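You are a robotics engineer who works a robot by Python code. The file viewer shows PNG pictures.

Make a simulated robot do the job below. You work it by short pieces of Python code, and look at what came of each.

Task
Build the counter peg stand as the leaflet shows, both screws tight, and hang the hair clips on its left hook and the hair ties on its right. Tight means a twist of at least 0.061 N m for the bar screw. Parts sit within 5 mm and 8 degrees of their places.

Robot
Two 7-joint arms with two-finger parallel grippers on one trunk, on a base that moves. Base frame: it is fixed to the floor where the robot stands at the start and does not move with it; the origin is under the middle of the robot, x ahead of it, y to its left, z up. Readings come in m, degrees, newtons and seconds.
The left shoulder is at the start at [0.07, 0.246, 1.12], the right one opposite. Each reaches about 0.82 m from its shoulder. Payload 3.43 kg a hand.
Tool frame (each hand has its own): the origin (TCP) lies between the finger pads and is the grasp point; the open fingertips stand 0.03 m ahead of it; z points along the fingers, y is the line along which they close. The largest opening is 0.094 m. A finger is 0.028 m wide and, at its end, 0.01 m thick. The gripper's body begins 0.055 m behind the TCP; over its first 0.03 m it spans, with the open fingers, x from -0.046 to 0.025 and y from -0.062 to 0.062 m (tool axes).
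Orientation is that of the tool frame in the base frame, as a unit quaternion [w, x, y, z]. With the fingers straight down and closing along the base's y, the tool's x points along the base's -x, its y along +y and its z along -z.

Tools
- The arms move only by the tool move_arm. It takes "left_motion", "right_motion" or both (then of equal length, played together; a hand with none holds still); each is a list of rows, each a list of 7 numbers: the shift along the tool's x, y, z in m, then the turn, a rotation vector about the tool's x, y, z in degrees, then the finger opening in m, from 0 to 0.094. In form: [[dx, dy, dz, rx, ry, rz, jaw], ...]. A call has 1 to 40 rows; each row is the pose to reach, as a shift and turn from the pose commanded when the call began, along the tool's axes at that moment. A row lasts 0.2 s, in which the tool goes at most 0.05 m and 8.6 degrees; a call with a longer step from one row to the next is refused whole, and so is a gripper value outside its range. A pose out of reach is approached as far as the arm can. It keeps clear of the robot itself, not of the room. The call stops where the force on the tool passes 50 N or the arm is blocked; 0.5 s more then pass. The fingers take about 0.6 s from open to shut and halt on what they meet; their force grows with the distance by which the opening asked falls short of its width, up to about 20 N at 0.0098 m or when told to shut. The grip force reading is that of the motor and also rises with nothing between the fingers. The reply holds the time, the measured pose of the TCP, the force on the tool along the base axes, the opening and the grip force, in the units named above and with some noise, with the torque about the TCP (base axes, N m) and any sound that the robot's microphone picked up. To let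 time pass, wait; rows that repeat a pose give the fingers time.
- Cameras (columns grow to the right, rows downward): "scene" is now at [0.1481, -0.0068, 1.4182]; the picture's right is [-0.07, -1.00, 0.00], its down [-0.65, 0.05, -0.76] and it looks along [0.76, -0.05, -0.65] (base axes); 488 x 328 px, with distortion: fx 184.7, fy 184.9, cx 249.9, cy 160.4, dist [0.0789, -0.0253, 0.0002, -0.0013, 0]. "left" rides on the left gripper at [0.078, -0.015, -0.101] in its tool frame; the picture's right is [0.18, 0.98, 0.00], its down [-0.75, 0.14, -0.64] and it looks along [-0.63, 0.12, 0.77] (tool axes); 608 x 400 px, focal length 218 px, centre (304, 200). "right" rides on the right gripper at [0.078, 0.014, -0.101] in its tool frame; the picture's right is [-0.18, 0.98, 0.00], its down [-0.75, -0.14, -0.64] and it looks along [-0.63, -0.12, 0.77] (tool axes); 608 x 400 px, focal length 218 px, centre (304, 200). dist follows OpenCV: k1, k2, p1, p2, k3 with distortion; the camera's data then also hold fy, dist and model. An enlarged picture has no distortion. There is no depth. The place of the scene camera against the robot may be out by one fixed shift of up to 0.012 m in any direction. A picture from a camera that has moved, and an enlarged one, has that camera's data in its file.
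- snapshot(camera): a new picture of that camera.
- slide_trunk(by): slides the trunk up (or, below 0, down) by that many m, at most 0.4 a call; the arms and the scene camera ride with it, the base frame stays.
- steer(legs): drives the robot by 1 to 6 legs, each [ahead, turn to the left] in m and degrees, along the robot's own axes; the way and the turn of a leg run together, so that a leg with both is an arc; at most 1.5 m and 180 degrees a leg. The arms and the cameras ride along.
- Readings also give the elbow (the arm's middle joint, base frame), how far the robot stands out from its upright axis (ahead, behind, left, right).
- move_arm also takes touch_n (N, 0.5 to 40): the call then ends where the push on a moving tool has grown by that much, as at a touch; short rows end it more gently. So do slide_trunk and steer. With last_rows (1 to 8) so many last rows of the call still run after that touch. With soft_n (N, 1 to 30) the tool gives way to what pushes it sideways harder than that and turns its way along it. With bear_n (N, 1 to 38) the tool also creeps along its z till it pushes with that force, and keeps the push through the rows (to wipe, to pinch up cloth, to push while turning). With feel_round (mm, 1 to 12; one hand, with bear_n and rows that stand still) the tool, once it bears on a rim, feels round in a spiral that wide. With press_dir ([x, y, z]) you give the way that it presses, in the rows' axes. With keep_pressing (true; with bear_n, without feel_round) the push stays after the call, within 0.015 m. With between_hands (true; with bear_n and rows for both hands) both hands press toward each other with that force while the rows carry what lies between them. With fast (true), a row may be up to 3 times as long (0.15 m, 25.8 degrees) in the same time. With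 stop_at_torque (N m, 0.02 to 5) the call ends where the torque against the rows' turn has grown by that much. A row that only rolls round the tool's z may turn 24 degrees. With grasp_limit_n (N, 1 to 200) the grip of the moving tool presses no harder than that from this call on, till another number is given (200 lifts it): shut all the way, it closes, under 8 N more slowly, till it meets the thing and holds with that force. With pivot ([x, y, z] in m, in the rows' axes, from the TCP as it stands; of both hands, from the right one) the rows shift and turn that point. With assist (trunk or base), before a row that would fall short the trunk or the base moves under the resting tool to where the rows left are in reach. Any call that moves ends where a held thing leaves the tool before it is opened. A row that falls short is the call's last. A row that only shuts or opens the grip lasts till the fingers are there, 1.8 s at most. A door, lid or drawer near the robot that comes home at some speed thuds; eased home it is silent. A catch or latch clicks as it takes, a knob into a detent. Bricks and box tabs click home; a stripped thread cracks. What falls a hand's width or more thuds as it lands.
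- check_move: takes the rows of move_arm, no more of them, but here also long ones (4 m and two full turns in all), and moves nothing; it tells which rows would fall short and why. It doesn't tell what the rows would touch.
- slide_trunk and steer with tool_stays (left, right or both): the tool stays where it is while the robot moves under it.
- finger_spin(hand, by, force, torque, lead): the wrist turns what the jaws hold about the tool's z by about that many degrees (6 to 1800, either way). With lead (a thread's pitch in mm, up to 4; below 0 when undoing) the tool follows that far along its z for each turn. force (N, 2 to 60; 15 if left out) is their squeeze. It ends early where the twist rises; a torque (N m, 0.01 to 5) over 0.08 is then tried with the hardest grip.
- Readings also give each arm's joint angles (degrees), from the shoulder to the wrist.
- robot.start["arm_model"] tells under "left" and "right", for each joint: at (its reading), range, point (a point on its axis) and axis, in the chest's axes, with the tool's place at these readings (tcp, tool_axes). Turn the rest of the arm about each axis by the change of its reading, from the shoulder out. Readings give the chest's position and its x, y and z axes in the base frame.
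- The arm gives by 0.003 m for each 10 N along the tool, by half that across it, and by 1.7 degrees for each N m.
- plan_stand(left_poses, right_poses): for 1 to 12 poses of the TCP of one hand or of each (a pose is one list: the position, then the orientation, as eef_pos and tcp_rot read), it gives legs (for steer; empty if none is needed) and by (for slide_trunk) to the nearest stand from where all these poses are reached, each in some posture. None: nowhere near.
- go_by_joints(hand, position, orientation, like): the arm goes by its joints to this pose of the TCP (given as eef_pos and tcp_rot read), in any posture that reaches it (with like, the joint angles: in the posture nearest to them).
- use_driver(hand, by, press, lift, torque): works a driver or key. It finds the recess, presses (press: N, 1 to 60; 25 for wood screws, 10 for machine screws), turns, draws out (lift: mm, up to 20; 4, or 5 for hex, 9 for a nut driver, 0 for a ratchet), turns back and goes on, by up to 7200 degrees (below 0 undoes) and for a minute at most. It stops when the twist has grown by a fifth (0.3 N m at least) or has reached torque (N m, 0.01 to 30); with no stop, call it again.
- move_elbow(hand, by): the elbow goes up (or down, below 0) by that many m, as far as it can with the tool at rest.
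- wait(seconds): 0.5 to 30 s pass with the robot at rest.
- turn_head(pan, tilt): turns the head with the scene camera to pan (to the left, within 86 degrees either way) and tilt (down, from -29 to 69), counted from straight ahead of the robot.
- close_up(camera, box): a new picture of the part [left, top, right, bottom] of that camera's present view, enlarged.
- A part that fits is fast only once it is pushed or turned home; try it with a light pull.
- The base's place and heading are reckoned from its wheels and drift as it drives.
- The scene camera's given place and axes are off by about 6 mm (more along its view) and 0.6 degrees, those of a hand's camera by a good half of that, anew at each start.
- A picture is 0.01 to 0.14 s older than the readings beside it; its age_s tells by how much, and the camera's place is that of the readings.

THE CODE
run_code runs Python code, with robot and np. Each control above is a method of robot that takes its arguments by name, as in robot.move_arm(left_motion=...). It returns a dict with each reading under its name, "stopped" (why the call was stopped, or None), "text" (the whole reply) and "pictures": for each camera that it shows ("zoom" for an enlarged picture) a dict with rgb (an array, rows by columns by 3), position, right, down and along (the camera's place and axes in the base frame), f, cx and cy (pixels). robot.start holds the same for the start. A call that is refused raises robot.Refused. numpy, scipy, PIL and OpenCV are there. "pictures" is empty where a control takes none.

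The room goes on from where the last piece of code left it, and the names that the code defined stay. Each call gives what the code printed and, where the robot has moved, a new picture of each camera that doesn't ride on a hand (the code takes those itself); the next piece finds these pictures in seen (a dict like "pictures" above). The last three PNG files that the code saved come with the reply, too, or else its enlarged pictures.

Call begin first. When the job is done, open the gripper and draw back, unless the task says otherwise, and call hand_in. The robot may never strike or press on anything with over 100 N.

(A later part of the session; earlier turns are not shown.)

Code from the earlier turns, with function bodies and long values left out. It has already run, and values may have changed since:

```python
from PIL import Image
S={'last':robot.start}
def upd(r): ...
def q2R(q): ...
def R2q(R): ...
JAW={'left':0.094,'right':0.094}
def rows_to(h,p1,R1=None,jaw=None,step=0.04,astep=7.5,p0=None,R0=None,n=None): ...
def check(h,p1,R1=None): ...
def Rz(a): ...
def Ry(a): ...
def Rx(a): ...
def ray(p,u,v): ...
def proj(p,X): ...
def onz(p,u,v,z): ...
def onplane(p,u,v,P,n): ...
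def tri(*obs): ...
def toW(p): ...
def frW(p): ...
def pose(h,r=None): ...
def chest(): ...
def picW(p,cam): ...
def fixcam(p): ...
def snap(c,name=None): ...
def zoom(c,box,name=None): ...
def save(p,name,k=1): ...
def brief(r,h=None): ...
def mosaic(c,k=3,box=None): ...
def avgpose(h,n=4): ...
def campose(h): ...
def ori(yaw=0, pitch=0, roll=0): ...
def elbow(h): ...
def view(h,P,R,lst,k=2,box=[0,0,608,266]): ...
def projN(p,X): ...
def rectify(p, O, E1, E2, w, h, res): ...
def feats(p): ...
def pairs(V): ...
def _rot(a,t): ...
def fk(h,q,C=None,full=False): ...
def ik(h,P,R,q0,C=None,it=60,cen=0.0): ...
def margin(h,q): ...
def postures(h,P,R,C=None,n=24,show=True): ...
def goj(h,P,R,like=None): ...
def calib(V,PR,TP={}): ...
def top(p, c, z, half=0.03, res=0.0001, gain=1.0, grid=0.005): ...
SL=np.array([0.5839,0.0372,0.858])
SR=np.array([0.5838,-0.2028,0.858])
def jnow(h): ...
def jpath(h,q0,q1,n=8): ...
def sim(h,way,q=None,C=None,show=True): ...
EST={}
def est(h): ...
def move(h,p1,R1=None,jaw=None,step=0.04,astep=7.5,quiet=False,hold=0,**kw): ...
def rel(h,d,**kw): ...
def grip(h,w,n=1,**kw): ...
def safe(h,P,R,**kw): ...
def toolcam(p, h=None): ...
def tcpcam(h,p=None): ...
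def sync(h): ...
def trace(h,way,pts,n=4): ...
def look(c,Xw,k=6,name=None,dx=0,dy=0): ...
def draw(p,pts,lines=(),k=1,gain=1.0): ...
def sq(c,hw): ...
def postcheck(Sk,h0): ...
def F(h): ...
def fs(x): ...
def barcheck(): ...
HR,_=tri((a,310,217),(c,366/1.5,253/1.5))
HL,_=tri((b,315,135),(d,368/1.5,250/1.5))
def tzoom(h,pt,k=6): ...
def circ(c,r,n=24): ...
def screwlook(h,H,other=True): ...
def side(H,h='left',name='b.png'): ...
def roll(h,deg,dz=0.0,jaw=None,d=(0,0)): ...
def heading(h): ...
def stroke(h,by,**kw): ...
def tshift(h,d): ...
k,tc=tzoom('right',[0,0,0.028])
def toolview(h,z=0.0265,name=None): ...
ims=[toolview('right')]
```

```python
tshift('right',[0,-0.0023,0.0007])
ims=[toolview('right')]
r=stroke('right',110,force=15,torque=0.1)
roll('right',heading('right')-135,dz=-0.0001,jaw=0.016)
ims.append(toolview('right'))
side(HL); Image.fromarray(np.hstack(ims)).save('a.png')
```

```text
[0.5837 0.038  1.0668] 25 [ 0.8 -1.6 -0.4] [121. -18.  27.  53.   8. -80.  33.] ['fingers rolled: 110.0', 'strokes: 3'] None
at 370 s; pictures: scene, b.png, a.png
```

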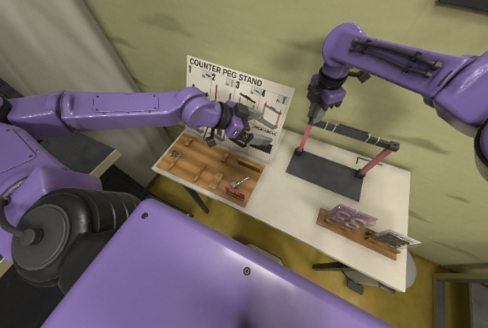

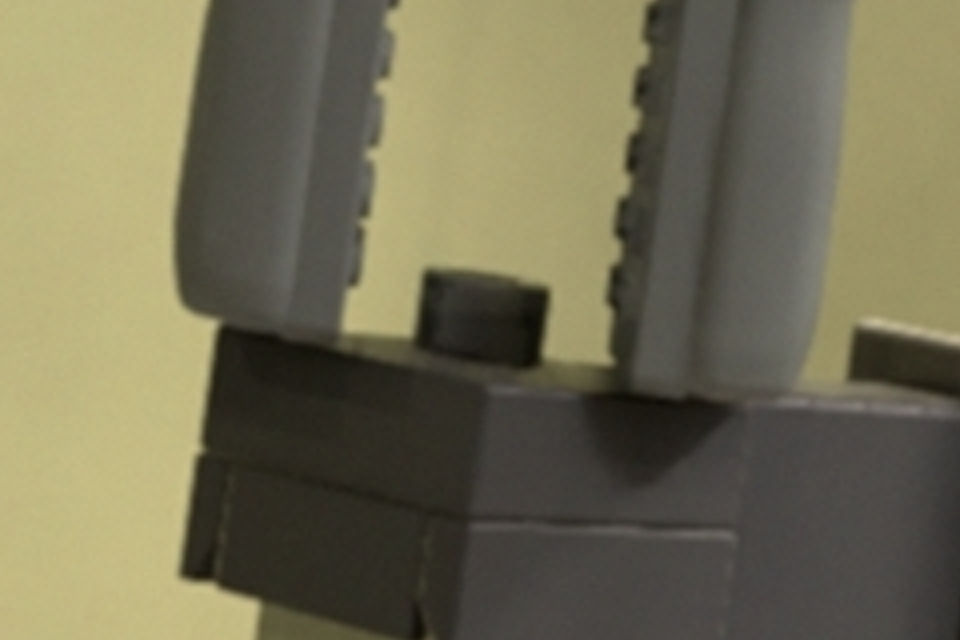

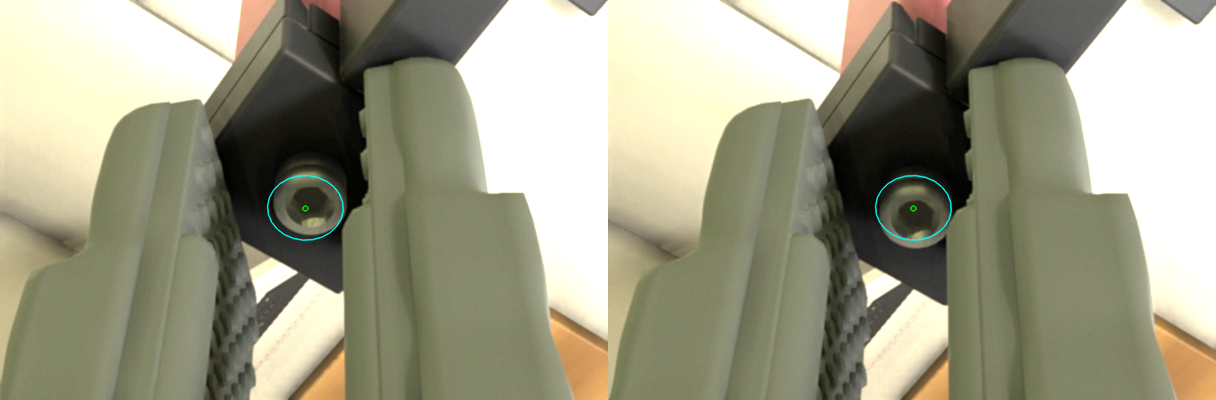

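```python
def hexview(h,z=0.026):
    k,tc=tzoom(h,[0,0,0.028]); P,R=pose(h)
    ex=R.T@np.array([0,-1.,0]); ey=R.T@np.array([-1.,0,0]); ex[2]=0; ey[2]=0
    im,ok=rectify(tc,np.array([0,0,z])-0.007*ex-0.007*ey,ex,ey,0.014,0.014,0.00003)
    g=im.astype(float); c=g[110:360,110:360]; lo,hi=np.percentile(c,1),np.percentile(c,97)
    return np.clip((g-lo)/(hi-lo)*255,0,255).astype(np.uint8)
tshift('right',[-0.0004,0,-0.0004])
ims=[hexview('right')]
r=stroke('right',90,force=20,torque=0.1)
roll('right',heading('right')-135,dz=-0.0001,jaw=0.016)
ims.append(hexview('right'))
side(HL); Image.fromarray(np.hstack(ims)).save('a.png')
```

```text
[0.5829 0.039  1.0668] 45 [ 1.1  0.2 -0.2] [120. -16.  31.  53.   3. -81.  16.] ['fingers rolled: 90.0', 'strokes: 3'] None
at 379 s; pictures: scene, b.png, a.png
```

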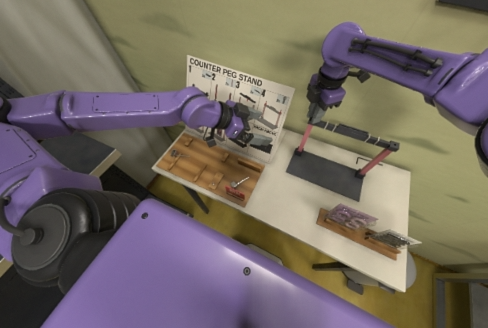

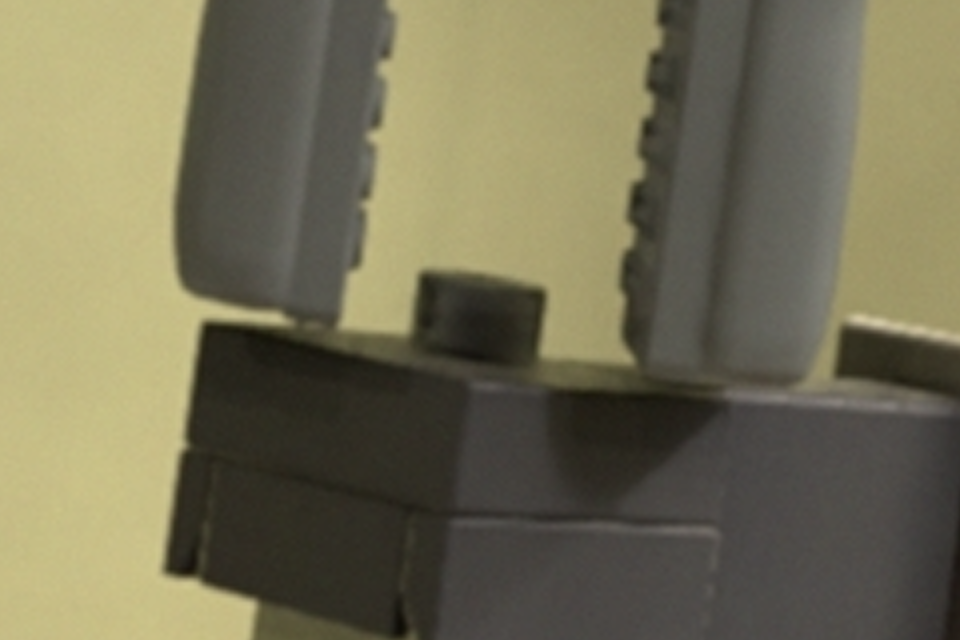

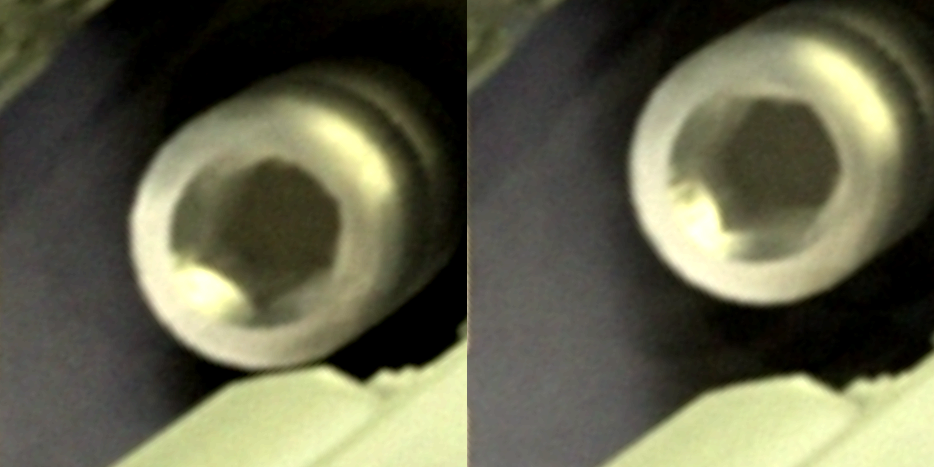

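```python
def wshift(h,d):
    R=pose(h)[1]; return tshift(h,list(map(float,R.T@np.array(d))))
wshift('right',[0.0015,-0.0016,-0.0002])
ims=[hexview('right')]
r=stroke('right',90,force=20,torque=0.1)
roll('right',heading('right')-135,dz=-0.0001,jaw=0.016)
ims.append(hexview('right'))
side(HL); Image.fromarray(np.hstack(ims)).save('a.png')
```

```text
[0.585  0.037  1.0651] 45 [ 0.3 -0.7  0. ] [120. -17.  30.  52.   4. -81.  15.] ['fingers rolled: 90.0', 'strokes: 3'] None
at 388 s; pictures: scene, b.png, a.png
```

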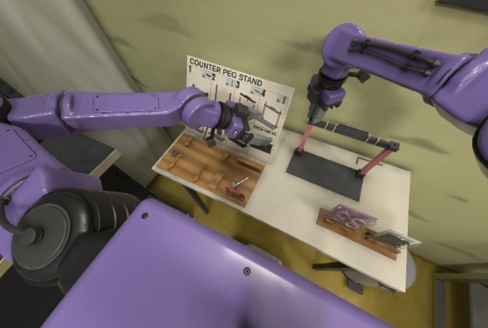

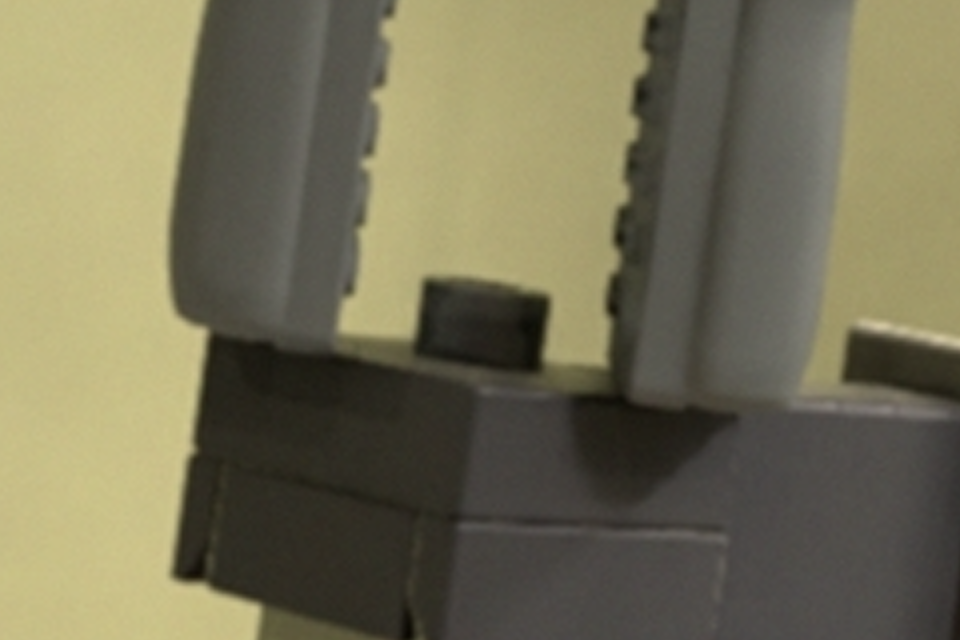

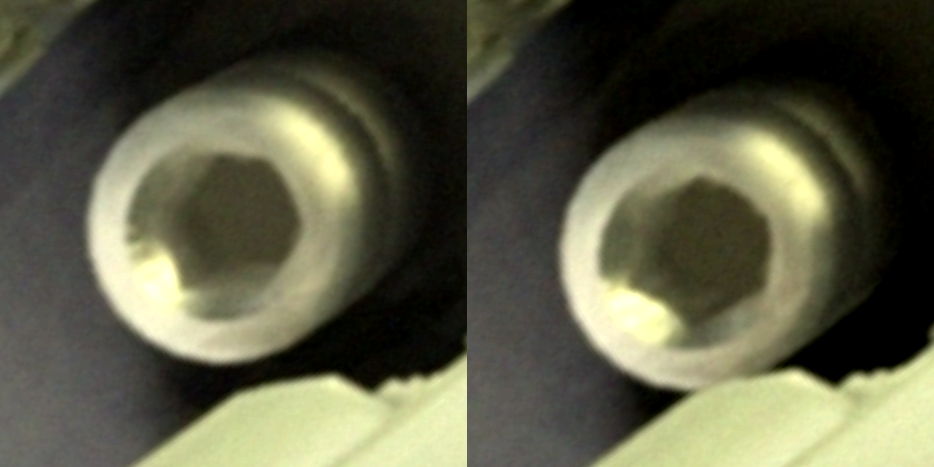

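```python
wshift('right',[0,0.0002,0.0009])
ims=[hexview('right')]
r=stroke('right',90,force=20,torque=0.1)
roll('right',heading('right')-135,dz=-0.0002,jaw=0.016)
ims.append(hexview('right'))
side(HL); Image.fromarray(np.hstack(ims)).save('a.png')
```

```text
[0.5835 0.0385 1.0665] 46 [-0.4  0.6 -0.7] [120. -18.  29.  52.   5. -81.  14.] ['fingers rolled: 90.0', 'strokes: 3'] None
at 399 s; pictures: scene, b.png, a.png
```

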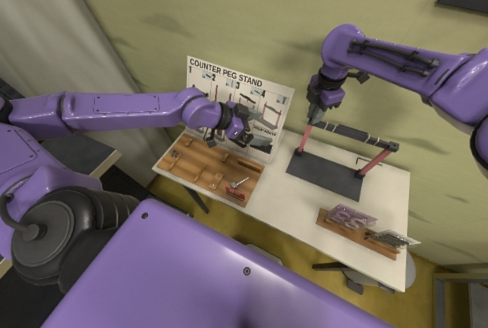

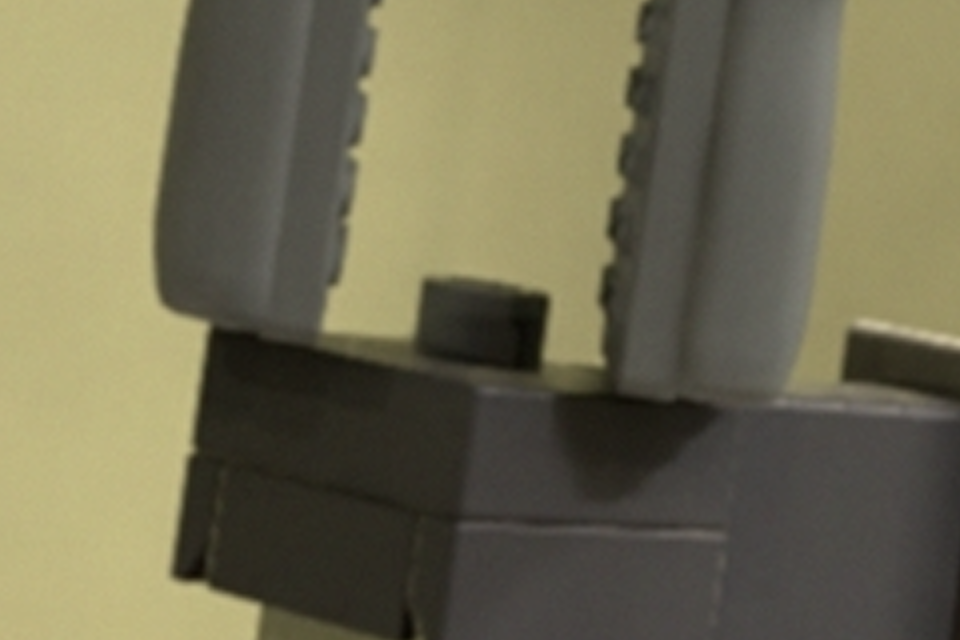

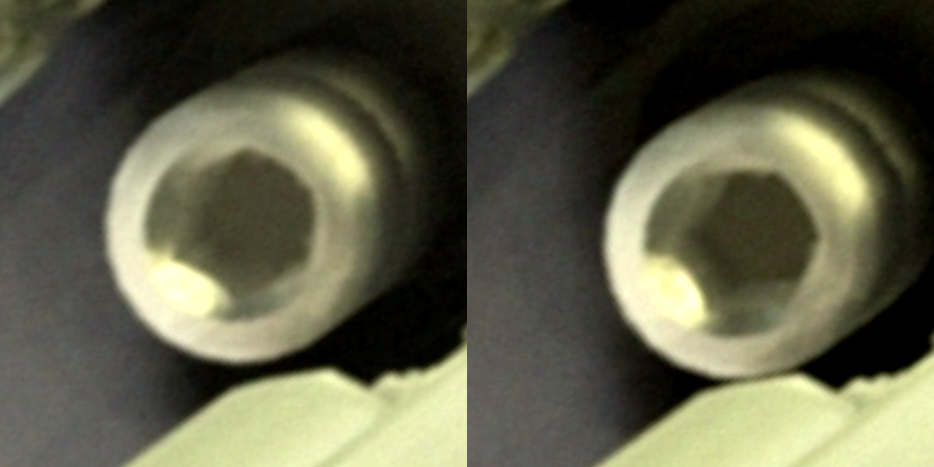

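```python
def Mz(h,n=6):
    v=[]
    for i in range(n):
        r=upd(robot.wait(seconds=0.5)); v.append(r[h+'_moment'][2])
    return np.mean(v),np.std(v)
wshift('right',[0,-0.0006,0.0005])
ims=[hexview('right')]
print('open',Mz('right'))
grip('right',0.0,grasp_limit_n=200)
print('shut',Mz('right'))
for i in range(4):
    r=upd(robot.move_arm(right_motion=[[0,0,0,0,0,2*(j+1),0] for j in range(5)]))
    print(round(heading('right'),1),r['right_moment'],np.round(F('right'),1),Mz('right',4))
grip('right',0.016)
roll('right',heading('right')-135,jaw=0.016)
ims.append(hexview('right')); Image.fromarray(np.hstack(ims)).save('a.png')
```

```text
open (np.float64(0.0033333333333333327), np.float64(0.018856180831641266))
right pos [0.585  0.038  1.0662] x [ 0.705 -0.709 -0.001] z [ 0.001  0.002 -1.   ] F [ 0.4 -0.2  0.5] M [-0.01 -0.02  0.05] w 0.0074 g 20.6 J [114.  -9.  47.  52. -16. -87. -65.]
shut (np.float64(0.016666666666666666), np.float64(0.013743685418725534))
125.0 [-0.01, 0.01, 0.02] [-0.   2.3  0.4] (np.float64(0.027500000000000004), np.float64(0.012990381056766582))
114.9 [-0.02, 0.0, 0.01] [0.  0.7 1. ] (np.float64(0.0), np.float64(0.007071067811865475))
104.5 [-0.02, -0.01, 0.01] [ 0.2 -0.9 -0.2] (np.float64(-0.0175), np.float64(0.02384848003542364))
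94.6 [-0.02, -0.01, 0.01] [-0.3 -1.2 -0.1] (np.float64(-0.0075), np.float64(0.01299038105676658))
right pos [0.5859 0.0384 1.068 ] x [ 0.08  -0.997  0.001] z [ 0.004 -0.001 -1.   ] F [-0.3  0.4 -1.1] M [0.04 0.   0.01] w 0.0155 g 0.2 J [116. -12.  40.  52.  -8. -84. -29.]
at 422 s; pictures: scene, a.png
```

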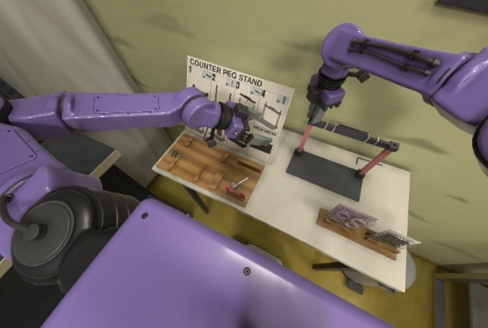

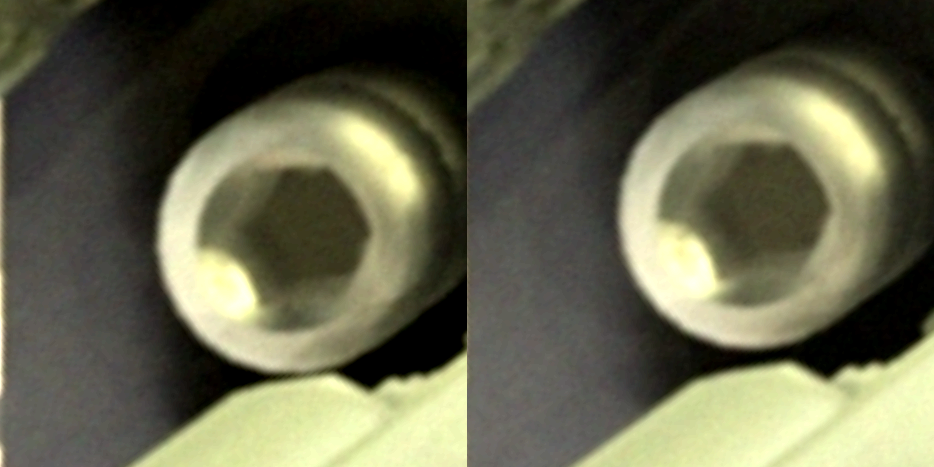

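```python
def ttest(h,thr,w,deg=30,n=10):
    h0=heading(h)
    r=upd(robot.move_arm(**{h+'_motion':[[0,0,0,0,0,deg*(j+1)/n,w] for j in range(n)]},stop_at_torque=thr)); EST.pop(h,None)
    print(thr,'turned',round(h0-heading(h),1),'M',r[h+'_moment'],'F',np.round(F(h),1),r['stopped'])
    return r
wshift('right',[0.0003,-0.0012,0])
for thr in [0.02,0.03,0.04]: ttest('right',thr,0.016)
roll('right',heading('right')-135,jaw=0.016)
ims=[hexview('right')]
grip('right',0.0)
for thr in [0.04,0.06,0.08]: ttest('right',thr,0.0)
grip('right',0.016)
roll('right',heading('right')-135,jaw=0.016)
ims.append(hexview('right')); Image.fromarray(np.hstack(ims)).save('a.png'); side(HL)
```

```text
0.02 turned 29.9 M [0.03, 0.0, -0.02] F [-0.   0.2  0.6] None
0.03 turned 29.9 M [-0.03, 0.01, 0.0] F [ 0.6 -0.  -0.3] None
0.04 turned 30.0 M [0.02, 0.03, 0.0] F [ 0.2  0.1 -0.5] None
right pos [0.5843 0.0366 1.0671] x [ 0.707 -0.707  0.003] z [ 0.008  0.004 -1.   ] F [-0.2  0.3 -0.4] M [ 0.02  0.01 -0.03] w 0.0072 g 20.7 J [112.  -8.  49.  53. -19. -87. -64.]
0.04 turned 2.7 M [0.06, 0.0, 0.0] F [0.4 0.9 0.2] stopped in row 3 (right hand): the torque grew by the amount asked; the commanded pose is now the measured one
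0.06 turned 29.9 M [-0.03, 0.03, 0.02] F [ 0.9 -2.7  0.3] None
0.08 turned 30.0 M [0.02, 0.04, 0.05] F [-0.1  0.5  1. ] None
right pos [0.5841 0.0351 1.068 ] x [-0.312 -0.95   0.003] z [ 0.004 -0.005 -1.   ] F [ 0.2  0.6 -0.3] M [ 0.01  0.01 -0.02] w 0.0161 g 0.1 J [118. -14.  36.  53.  -4. -83.  -8.]
at 442 s; pictures: scene, a.png, b.png
```

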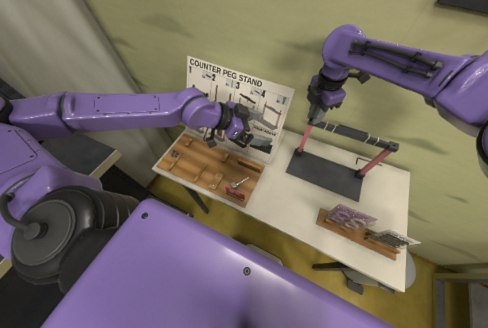

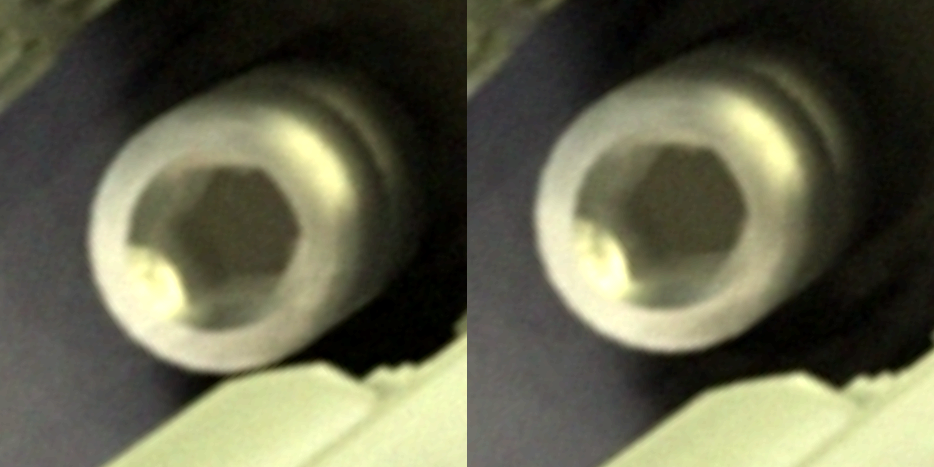

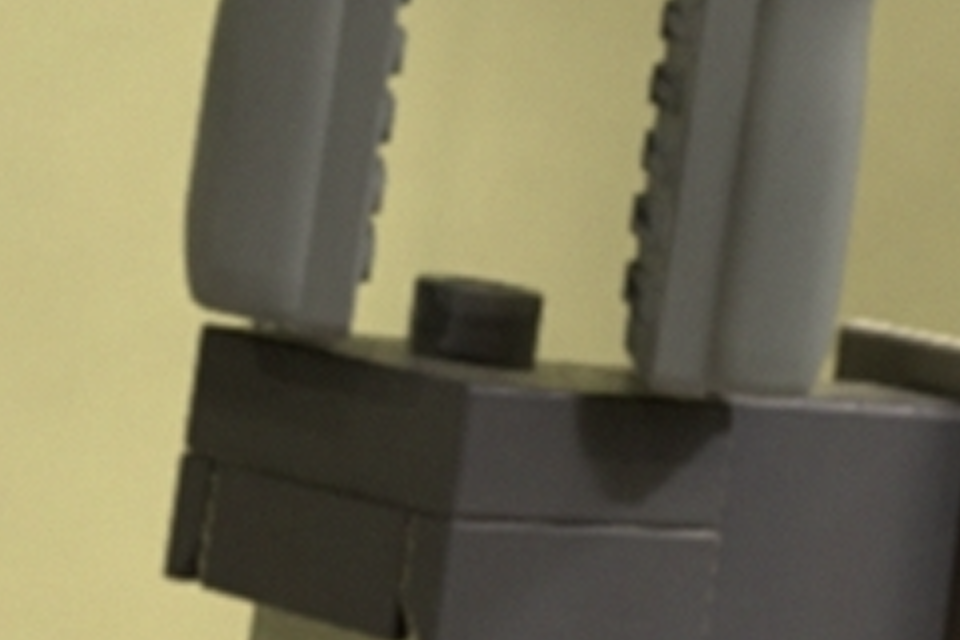

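```python
wshift('right',[0.0004,0.0008,0])
ims=[hexview('right')]
def fresh(h,thr,deg,n,H0):
    upd(robot.move_arm(**{h+'_motion':[[0,0,0,0,0,0,0.0]]})); upd(robot.wait(seconds=0.5))
    r=ttest(h,thr,0.0,deg,n)
    upd(robot.move_arm(**{h+'_motion':[[0,0,0,0,0,0,0.016]]}))
    roll(h,heading(h)-H0,jaw=0.016); return r
for thr,deg,n in [(0.06,40,4),(0.07,40,4),(0.08,60,4)]:
    fresh('right',thr,deg,n,135); ims.append(hexview('right'))
Image.fromarray(np.hstack(ims)).save('a.png'); side(HL)
```

```text
0.06 turned 21.0 M [0.0, 0.0, 0.03] F [0.1 0.  0. ] stopped in row 3 (right hand): the torque grew by the amount asked; the commanded pose is now the measured one
0.07 turned 15.4 M [0.0, 0.02, 0.0] F [-0.7 -0.5  0.1] stopped in row 4 (right hand): the torque grew by the amount asked; the commanded pose is now the measured one
0.08 turned 27.6 M [-0.01, 0.02, -0.06] F [-0.5  1.   0.5] stopped in row 4 (right hand): the torque grew by the amount asked; the commanded pose is now the measured one
at 454 s; pictures: scene, a.png, b.png
```

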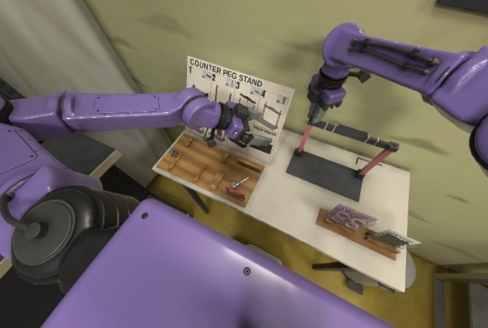

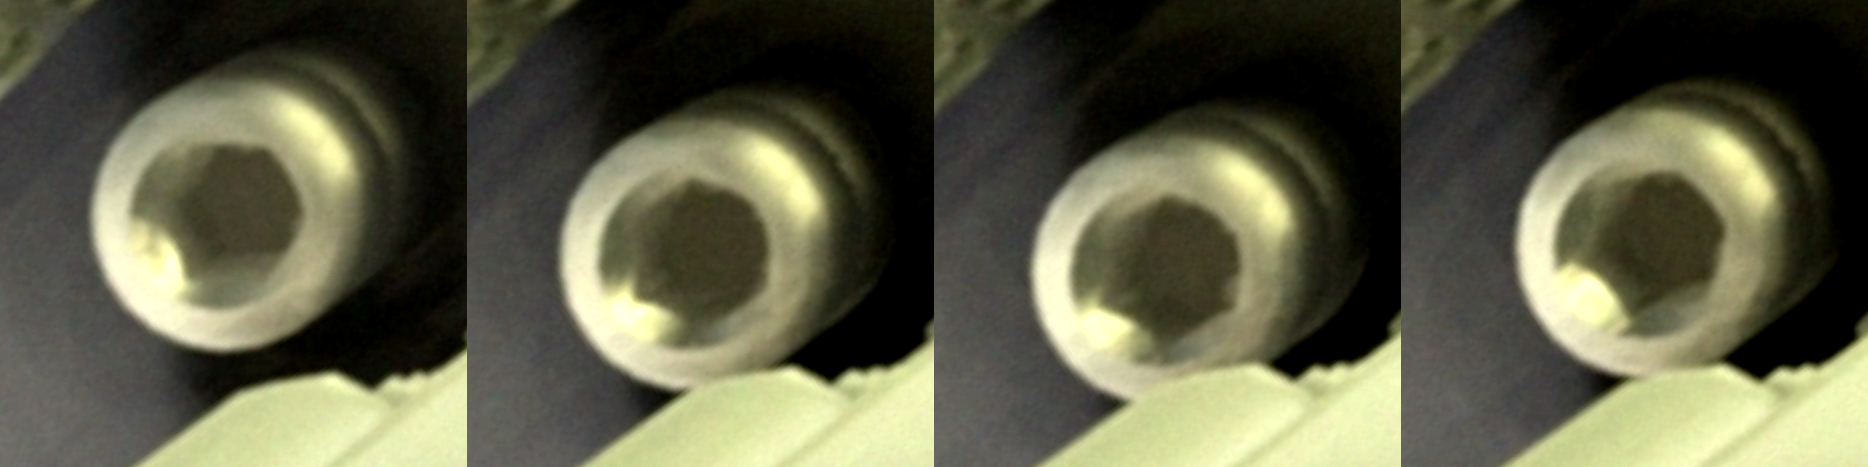

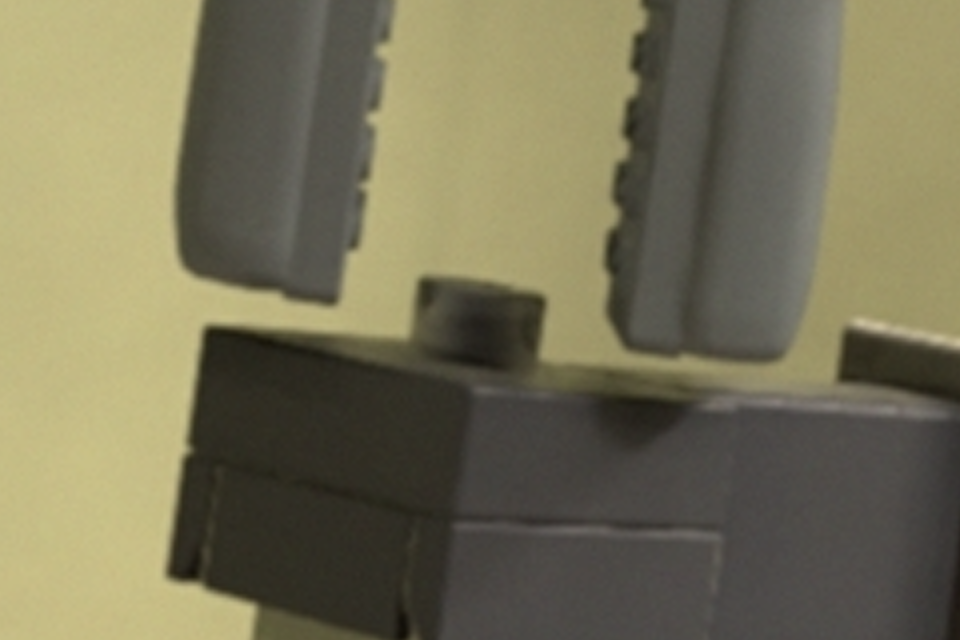

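```python
wshift('right',[-0.0003,-0.0004,-0.0013])
for thr in [0.02,0.04]:
    ttest('right',thr,0.016,60,4); roll('right',heading('right')-135,jaw=0.016)
ims=[hexview('right')]
for thr,deg,n in [(0.09,80,4),(0.10,80,4),(0.11,80,4)]:
    fresh('right',thr,deg,n,135); ims.append(hexview('right'))
Image.fromarray(np.hstack(ims)).save('a.png'); side(HL)
```

```text
0.02 turned 60.2 M [-0.02, -0.04, -0.02] F [-0.8  0.3  0.6] None
0.04 turned 60.4 M [-0.02, 0.02, -0.02] F [-0.8 -0.2  0.9] None
0.09 turned 80.4 M [0.04, -0.01, 0.01] F [-0.5 -0.1  0. ] None
0.1 turned 80.5 M [-0.01, 0.02, 0.01] F [-1.2  0.6 -0.2] None
0.11 turned 80.6 M [-0.02, 0.01, -0.03] F [-1.4 -0.2  0.4] None
at 472 s; pictures: scene, a.png, b.png
```

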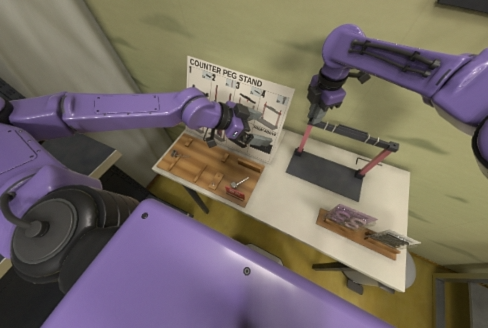

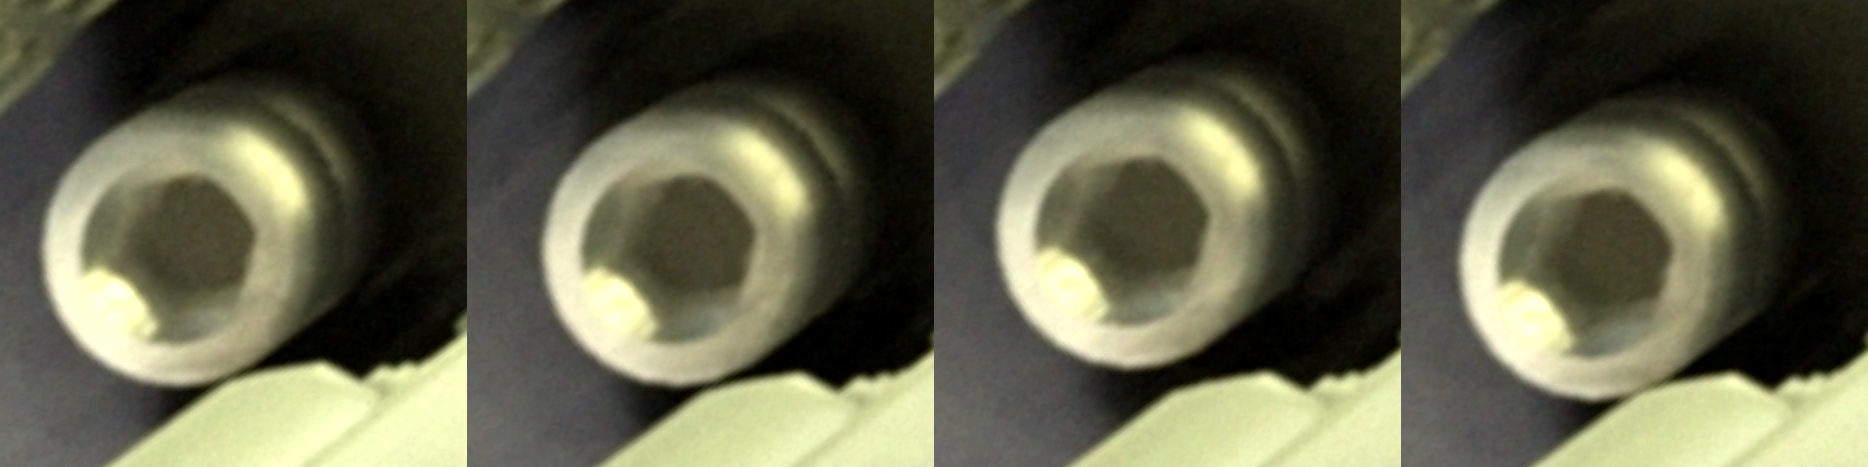

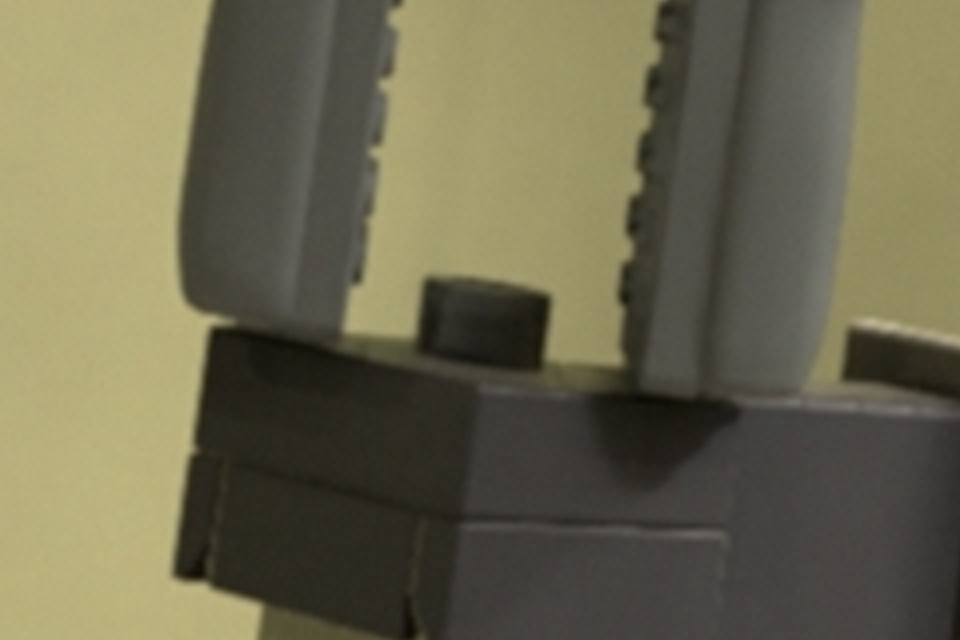

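```python
EST.clear(); sync('right')
rel('right',[0,0,0.025],step=0.01)
safe('right',[0.50,-0.06,1.10],ori(90,0,0))
safe('right',[0.42,-0.22,1.10],ori(60,0,0))
Rs=ori(0,0,180)
safe('left',[0.40,0.24,1.05],ori(-120,10,0),jaw=0.02)
safe('left',[0.32,0.288,0.96],Rs)
safe('left',[0.3056,0.2884,0.90],Rs,step=0.02,hold=2); sync('left')
safe('left',[0.3056,0.2884,0.879],Rs,step=0.006,hold=1); sync('left')
k,tc=tzoom('left',[0,0,0.03]); P,R=est('left'); z=P[2]-0.8455
Image.fromarray(draw(tc,[[0,0,z]],circ([0,0,z],0.00425),k=2,gain=1.8)).save('a.png')
```

```text
sync [0.585  0.036  1.0667] [0.5849 0.0361 1.0673]
right pos [0.5851 0.0343 1.0912] x [ 0.704 -0.711  0.003] z [ 0.001 -0.003 -1.   ] F [0.2 0.  0.6] M [-0.01 -0.02 -0.01] w 0.0166 g 0.0 J [116.  -9.  48.  52. -14. -90. -64.]
right pos [ 0.4964 -0.0599  1.1019] x [-0.006 -1.    -0.003] z [ 0.003  0.003 -1.   ] F [-0.3  0.5 -0.7] M [-0.03  0.04 -0.01] w 0.0166 g 0.1 J [140.   6.  36.  95. -13. -68. -27.]
   elbow [ 0.28 -0.26  1.45]
right pos [ 0.4247 -0.2207  1.0974] x [-0.494 -0.87  -0.001] z [-0.005  0.004 -1.   ] F [ 1.1 -1.4 -0.4] M [-0.01  0.03  0.03] w 0.0166 g 0.2 J [161.  21.  14. 122. -17. -57. -15.]
   elbow [ 0.18 -0.34  1.49]
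left pos [0.4006 0.239  1.0501] x [ 0.496  0.851 -0.17 ] z [-0.085 -0.147 -0.985] F [-0.3  0.5 -0.2] M [ 0.01  0.04 -0.02] w 0.0201 g 0.1 J [114.  70.  64. 124.  75.  94.  82.]
   elbow [0.19 0.51 1.28]
left pos [0.3187 0.2854 0.9584] x [ 1.    -0.001  0.002] z [ 0.002 -0.004 -1.   ] F [-0.2 -0.  -0.1] M [-0.01  0.02  0.01] w 0.0201 g 0.1 J [112.  87.  47. 141.  47.  91.  28.]
   elbow [0.11 0.54 1.24]
left pos [0.3054 0.2887 0.9009] x [1.    0.001 0.002] z [ 0.002 -0.004 -1.   ] F [ 0.7 -0.6  0.1] M [ 0.02 -0.02  0.  ] w 0.0201 g 0.0 J [106.  84.  41. 138.  42.  79.  36.]
   elbow [0.12 0.53 1.23]
sync [0.3054 0.2887 0.9009] [0.307  0.2891 0.9002]
left pos [0.3062 0.2878 0.8776] x [1.    0.001 0.002] z [ 0.002 -0.004 -1.   ] F [-0.2  0.6  0.9] M [-0.02 -0.01 -0.01] w 0.0201 g 0.1 J [103.  80.  40. 135.  42.  74.  40.]
   elbow [0.14 0.53 1.24]
sync [0.3062 0.2878 0.8776] [0.307  0.2889 0.88  ]
at 485 s; pictures: scene, a.png
```

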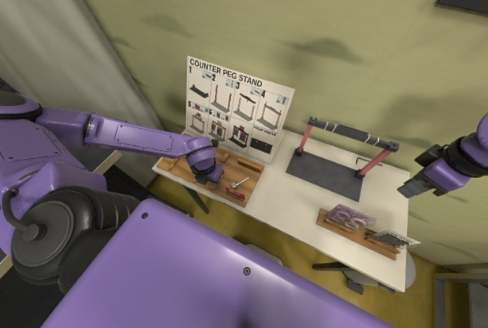

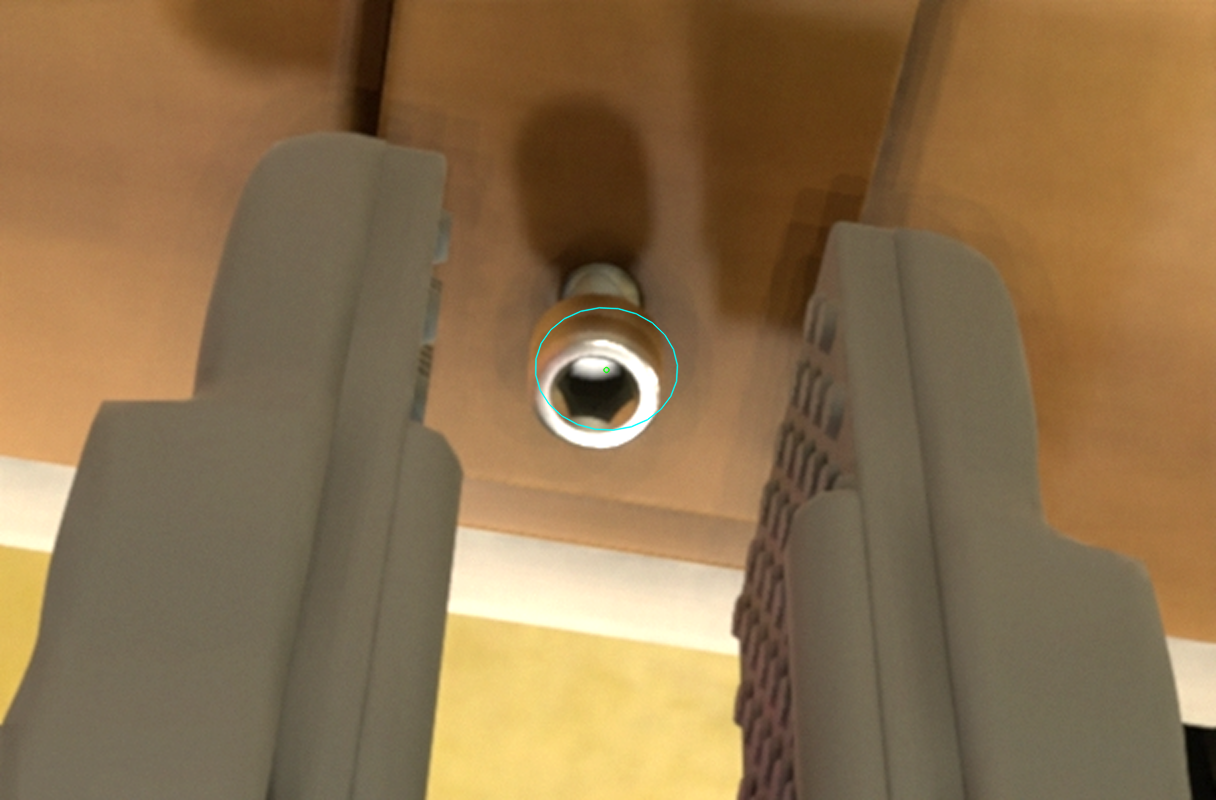

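```python
h_t=onz(tc,298,197,z); print(h_t); d=R@h_t
rel('left',[d[0],d[1],-0.006],step=0.003,hold=1)
r=rel('left',[0,0,-0.012],step=0.001,touch_n=2.5); P,R=sync('left')
rel('left',[0,0,0.004],step=0.002,hold=1); sync('left')
k1,tc=tzoom('left',[0,0,0.028])
Image.fromarray(draw(tc,[[0,0,0.0245]],circ([0,0,0.0245],0.0045),k=2,gain=1.8)).save('a.png')
```

```text
[-0.0018 -0.0004  0.0333]
left pos [0.3035 0.2895 0.8724] x [1.    0.001 0.002] z [ 0.002 -0.004 -1.   ] F [ 0.2 -0.4 -1.2] M [-0.01 -0.    0.01] w 0.0201 g 0.0 J [102.  80.  39. 135.  41.  73.  41.]
left pos [0.3048 0.2871 0.8654] x [1.    0.001 0.002] z [ 0.002 -0.004 -1.   ] F [ 0.4 -0.1  0.3] M [0.01 0.   0.  ] w 0.0201 g 0.1 J [101.  79.  39. 134.  41.  71.  42.]
STOPPED: stopped in row 11 (left hand): the force on the tool changed by as much as was asked; the commanded pose now lies on the row's line, as far along as the tool got
  > stopped in row 11 (left hand): the force on the tool changed by as much as was asked; the commanded pose now lies on the row's line, as far along as the tool got
sync [0.3048 0.2871 0.8654] [0.3048 0.2892 0.8658]
left pos [0.3033 0.2875 0.8706] x [1.    0.001 0.002] z [ 0.002 -0.004 -1.   ] F [-0.1 -0.4  0.7] M [-0.03 -0.    0.  ] w 0.0201 g 0.0 J [102.  80.  39. 135.  41.  72.  42.]
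sync [0.3033 0.2875 0.8706] [0.3039 0.2887 0.8713]
at 489 s; pictures: scene, a.png
```

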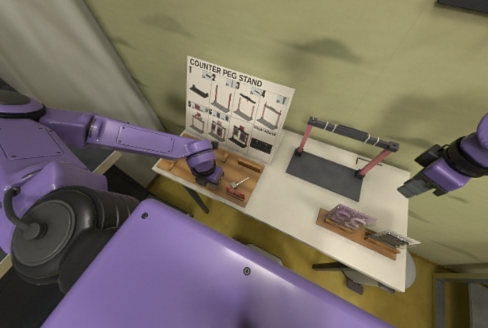

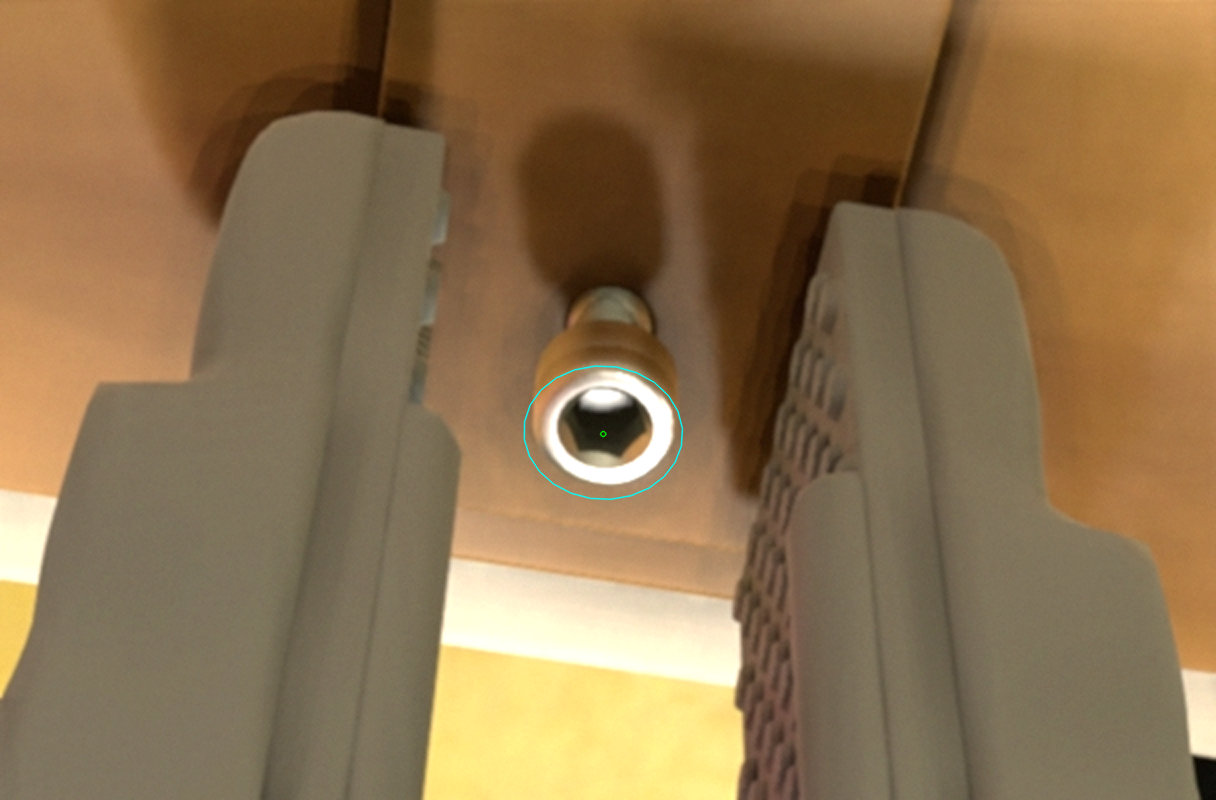

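```python
rel('left',[0.0002,0,-0.0004],quiet=True)
grip('left',0.0)
r=rel('left',[0,0,0.012],step=0.002)
r=rel('left',[0.02,0,0.06],step=0.02)
k2,tc2=tzoom('left',[0,0,0.028])
Image.fromarray(draw(tc2,[[0,0,0.0245],[0,0,0.0415]],circ([0,0,0.0245],0.0045),gain=1.8)).save('a.png')
safe('left',[0.40,0.22,1.05],ori(-135,0,0))
safe('left',[0.44,0.16,1.09],ori(-90,0,0))
for th in [-22,-28]:
    C=(np.array([0,0,1.245]),Rz(th)); print(th)
    for hd in [-135,-90,-45]:
        print(hd); postures('left',[0.584,-0.203,1.075],ori(hd,0,0),C,n=8)
```

```text
left pos [0.3037 0.2873 0.8706] x [ 1.     0.003 -0.004] z [-0.004  0.006 -1.   ] F [ 0.1 -0.4  0.6] M [-0.01  0.02  0.01] w 0.0072 g 20.4 J [102.  79.  39. 134.  41.  73.  42.]
left pos [0.3045 0.287  0.8829] x [ 1.     0.001 -0.004] z [-0.004  0.006 -1.   ] F [-0.3 -0.7 -0.5] M [0.02 0.   0.01] w 0.0073 g 20.1 J [104.  81.  40. 136.  42.  75.  40.]
left pos [0.3228 0.2874 0.9421] x [ 1.    -0.001 -0.004] z [-0.004  0.006 -1.   ] F [-0.2 -0.1  0.9] M [ 0.    0.   -0.01] w 0.0073 g 20.1 J [112.  85.  44. 139.  47.  87.  30.]
left pos [0.4024 0.2227 1.051 ] x [ 0.706  0.708 -0.001] z [-0.004  0.003 -1.   ] F [-0.3  0.2  0.5] M [ 0.   -0.02  0.02] w 0.0073 g 20.6 J [117.  63.  61. 127.  68.  95.  77.]
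   elbow [0.21 0.49 1.3 ]
left pos [0.4394 0.1607 1.0868] x [ 0.002  1.    -0.003] z [-0.006 -0.003 -1.   ] F [ 0.1 -1.  -0.2] M [-0.01  0.02 -0.01] w 0.0073 g 19.8 J [112.  49.  72. 116.  72.  99. 124.]
   elbow [0.27 0.45 1.31]
-22
-135
   [102.   4.  69.  51.  81. 100.  80.] m 27 elbow [0.42 0.09 1.3 ]
   [109.   1.  55.  51. -25. -92. -46.] m 24 elbow [0.41 0.08 1.32]
-90
   [102.   4.  70.  51.  81. 100. 125.] m 27 elbow [0.42 0.09 1.29]
   [109.   0.  54.  51. -24. -92.  -1.] m 23 elbow [0.41 0.08 1.32]
-45
   [110.  -0.  53.  51. -23. -91.  43.] m 23 elbow [0.41 0.08 1.33]
   [104.   3.  65.  51.  86.  98. 170.] m 2 elbow [0.42 0.09 1.3 ]
-28
-135
   [106.  16.  66.  64.  84.  96.  87.] m 39 elbow [0.45 0.1  1.31]
   [117.   8.  45.  64. -22. -84. -47.] m 31 elbow [0.42 0.08 1.36]
-90
   [106.  16.  66.  63.  83.  96. 131.] m 39 elbow [0.45 0.1  1.31]
   [117.   8.  43.  64. -20. -83.  -2.] m 31 elbow [0.42 0.08 1.36]
-45
   [118.   7.  42.  64. -19. -83.  42.] m 30 elbow [0.42 0.07 1.36]
at 497 s; pictures: scene, a.png
```

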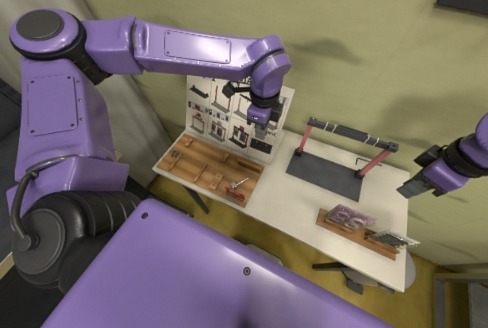

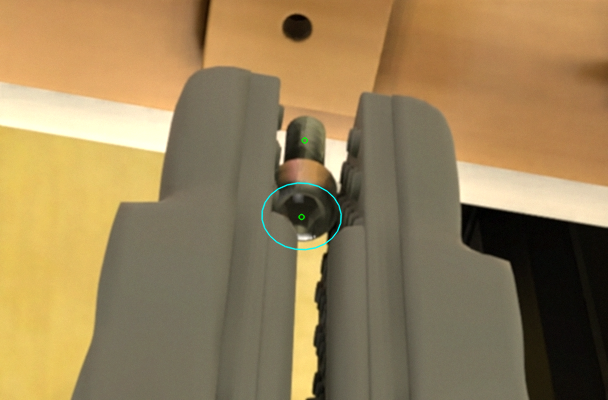

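```python
r=upd(robot.steer(legs=[[0,-24]])); brief(r); print(r['robot x, y, heading'],chest()); EST.clear()
r=upd(robot.turn_head(pan=25,tilt=60))
c=look('scene',[0.584,-0.08,0.93],k=3); Image.fromarray(draw(c,[HL,HR,SL,SR,[0.4801,0.0575,0.827],[0.4788,-0.2220,0.827]],k=2,gain=1.4)).save('a.png')
```

```text
left pos [ 0.4666 -0.0365  1.0873] x [ 0.419  0.908 -0.002] z [-0.004 -0.001 -1.   ] F [-0.6  0.4  0.3] M [-0.02 -0.03 -0.03] w 0.0073 g 19.5 J [112.  49.  72. 116.  72.  99. 124.]
right pos [ 0.2939 -0.375   1.0986] x [-0.812 -0.583  0.   ] z [-0.004  0.005 -1.   ] F [0.  0.7 0.3] M [ 0.01  0.03 -0.01] w 0.0166 g 0.1 J [161.  21.  14. 122. -17. -57. -15.]
[0.1797, -0.1483, -30.6] (array([0.0008, 0.001 , 1.2424]), array([[ 0.9093,  0.416 ,  0.0004],
       [-0.416 ,  0.9093,  0.0006],
       [-0.0001, -0.0008,  1.    ]]))
at 500 s; pictures: scene, a.png
```

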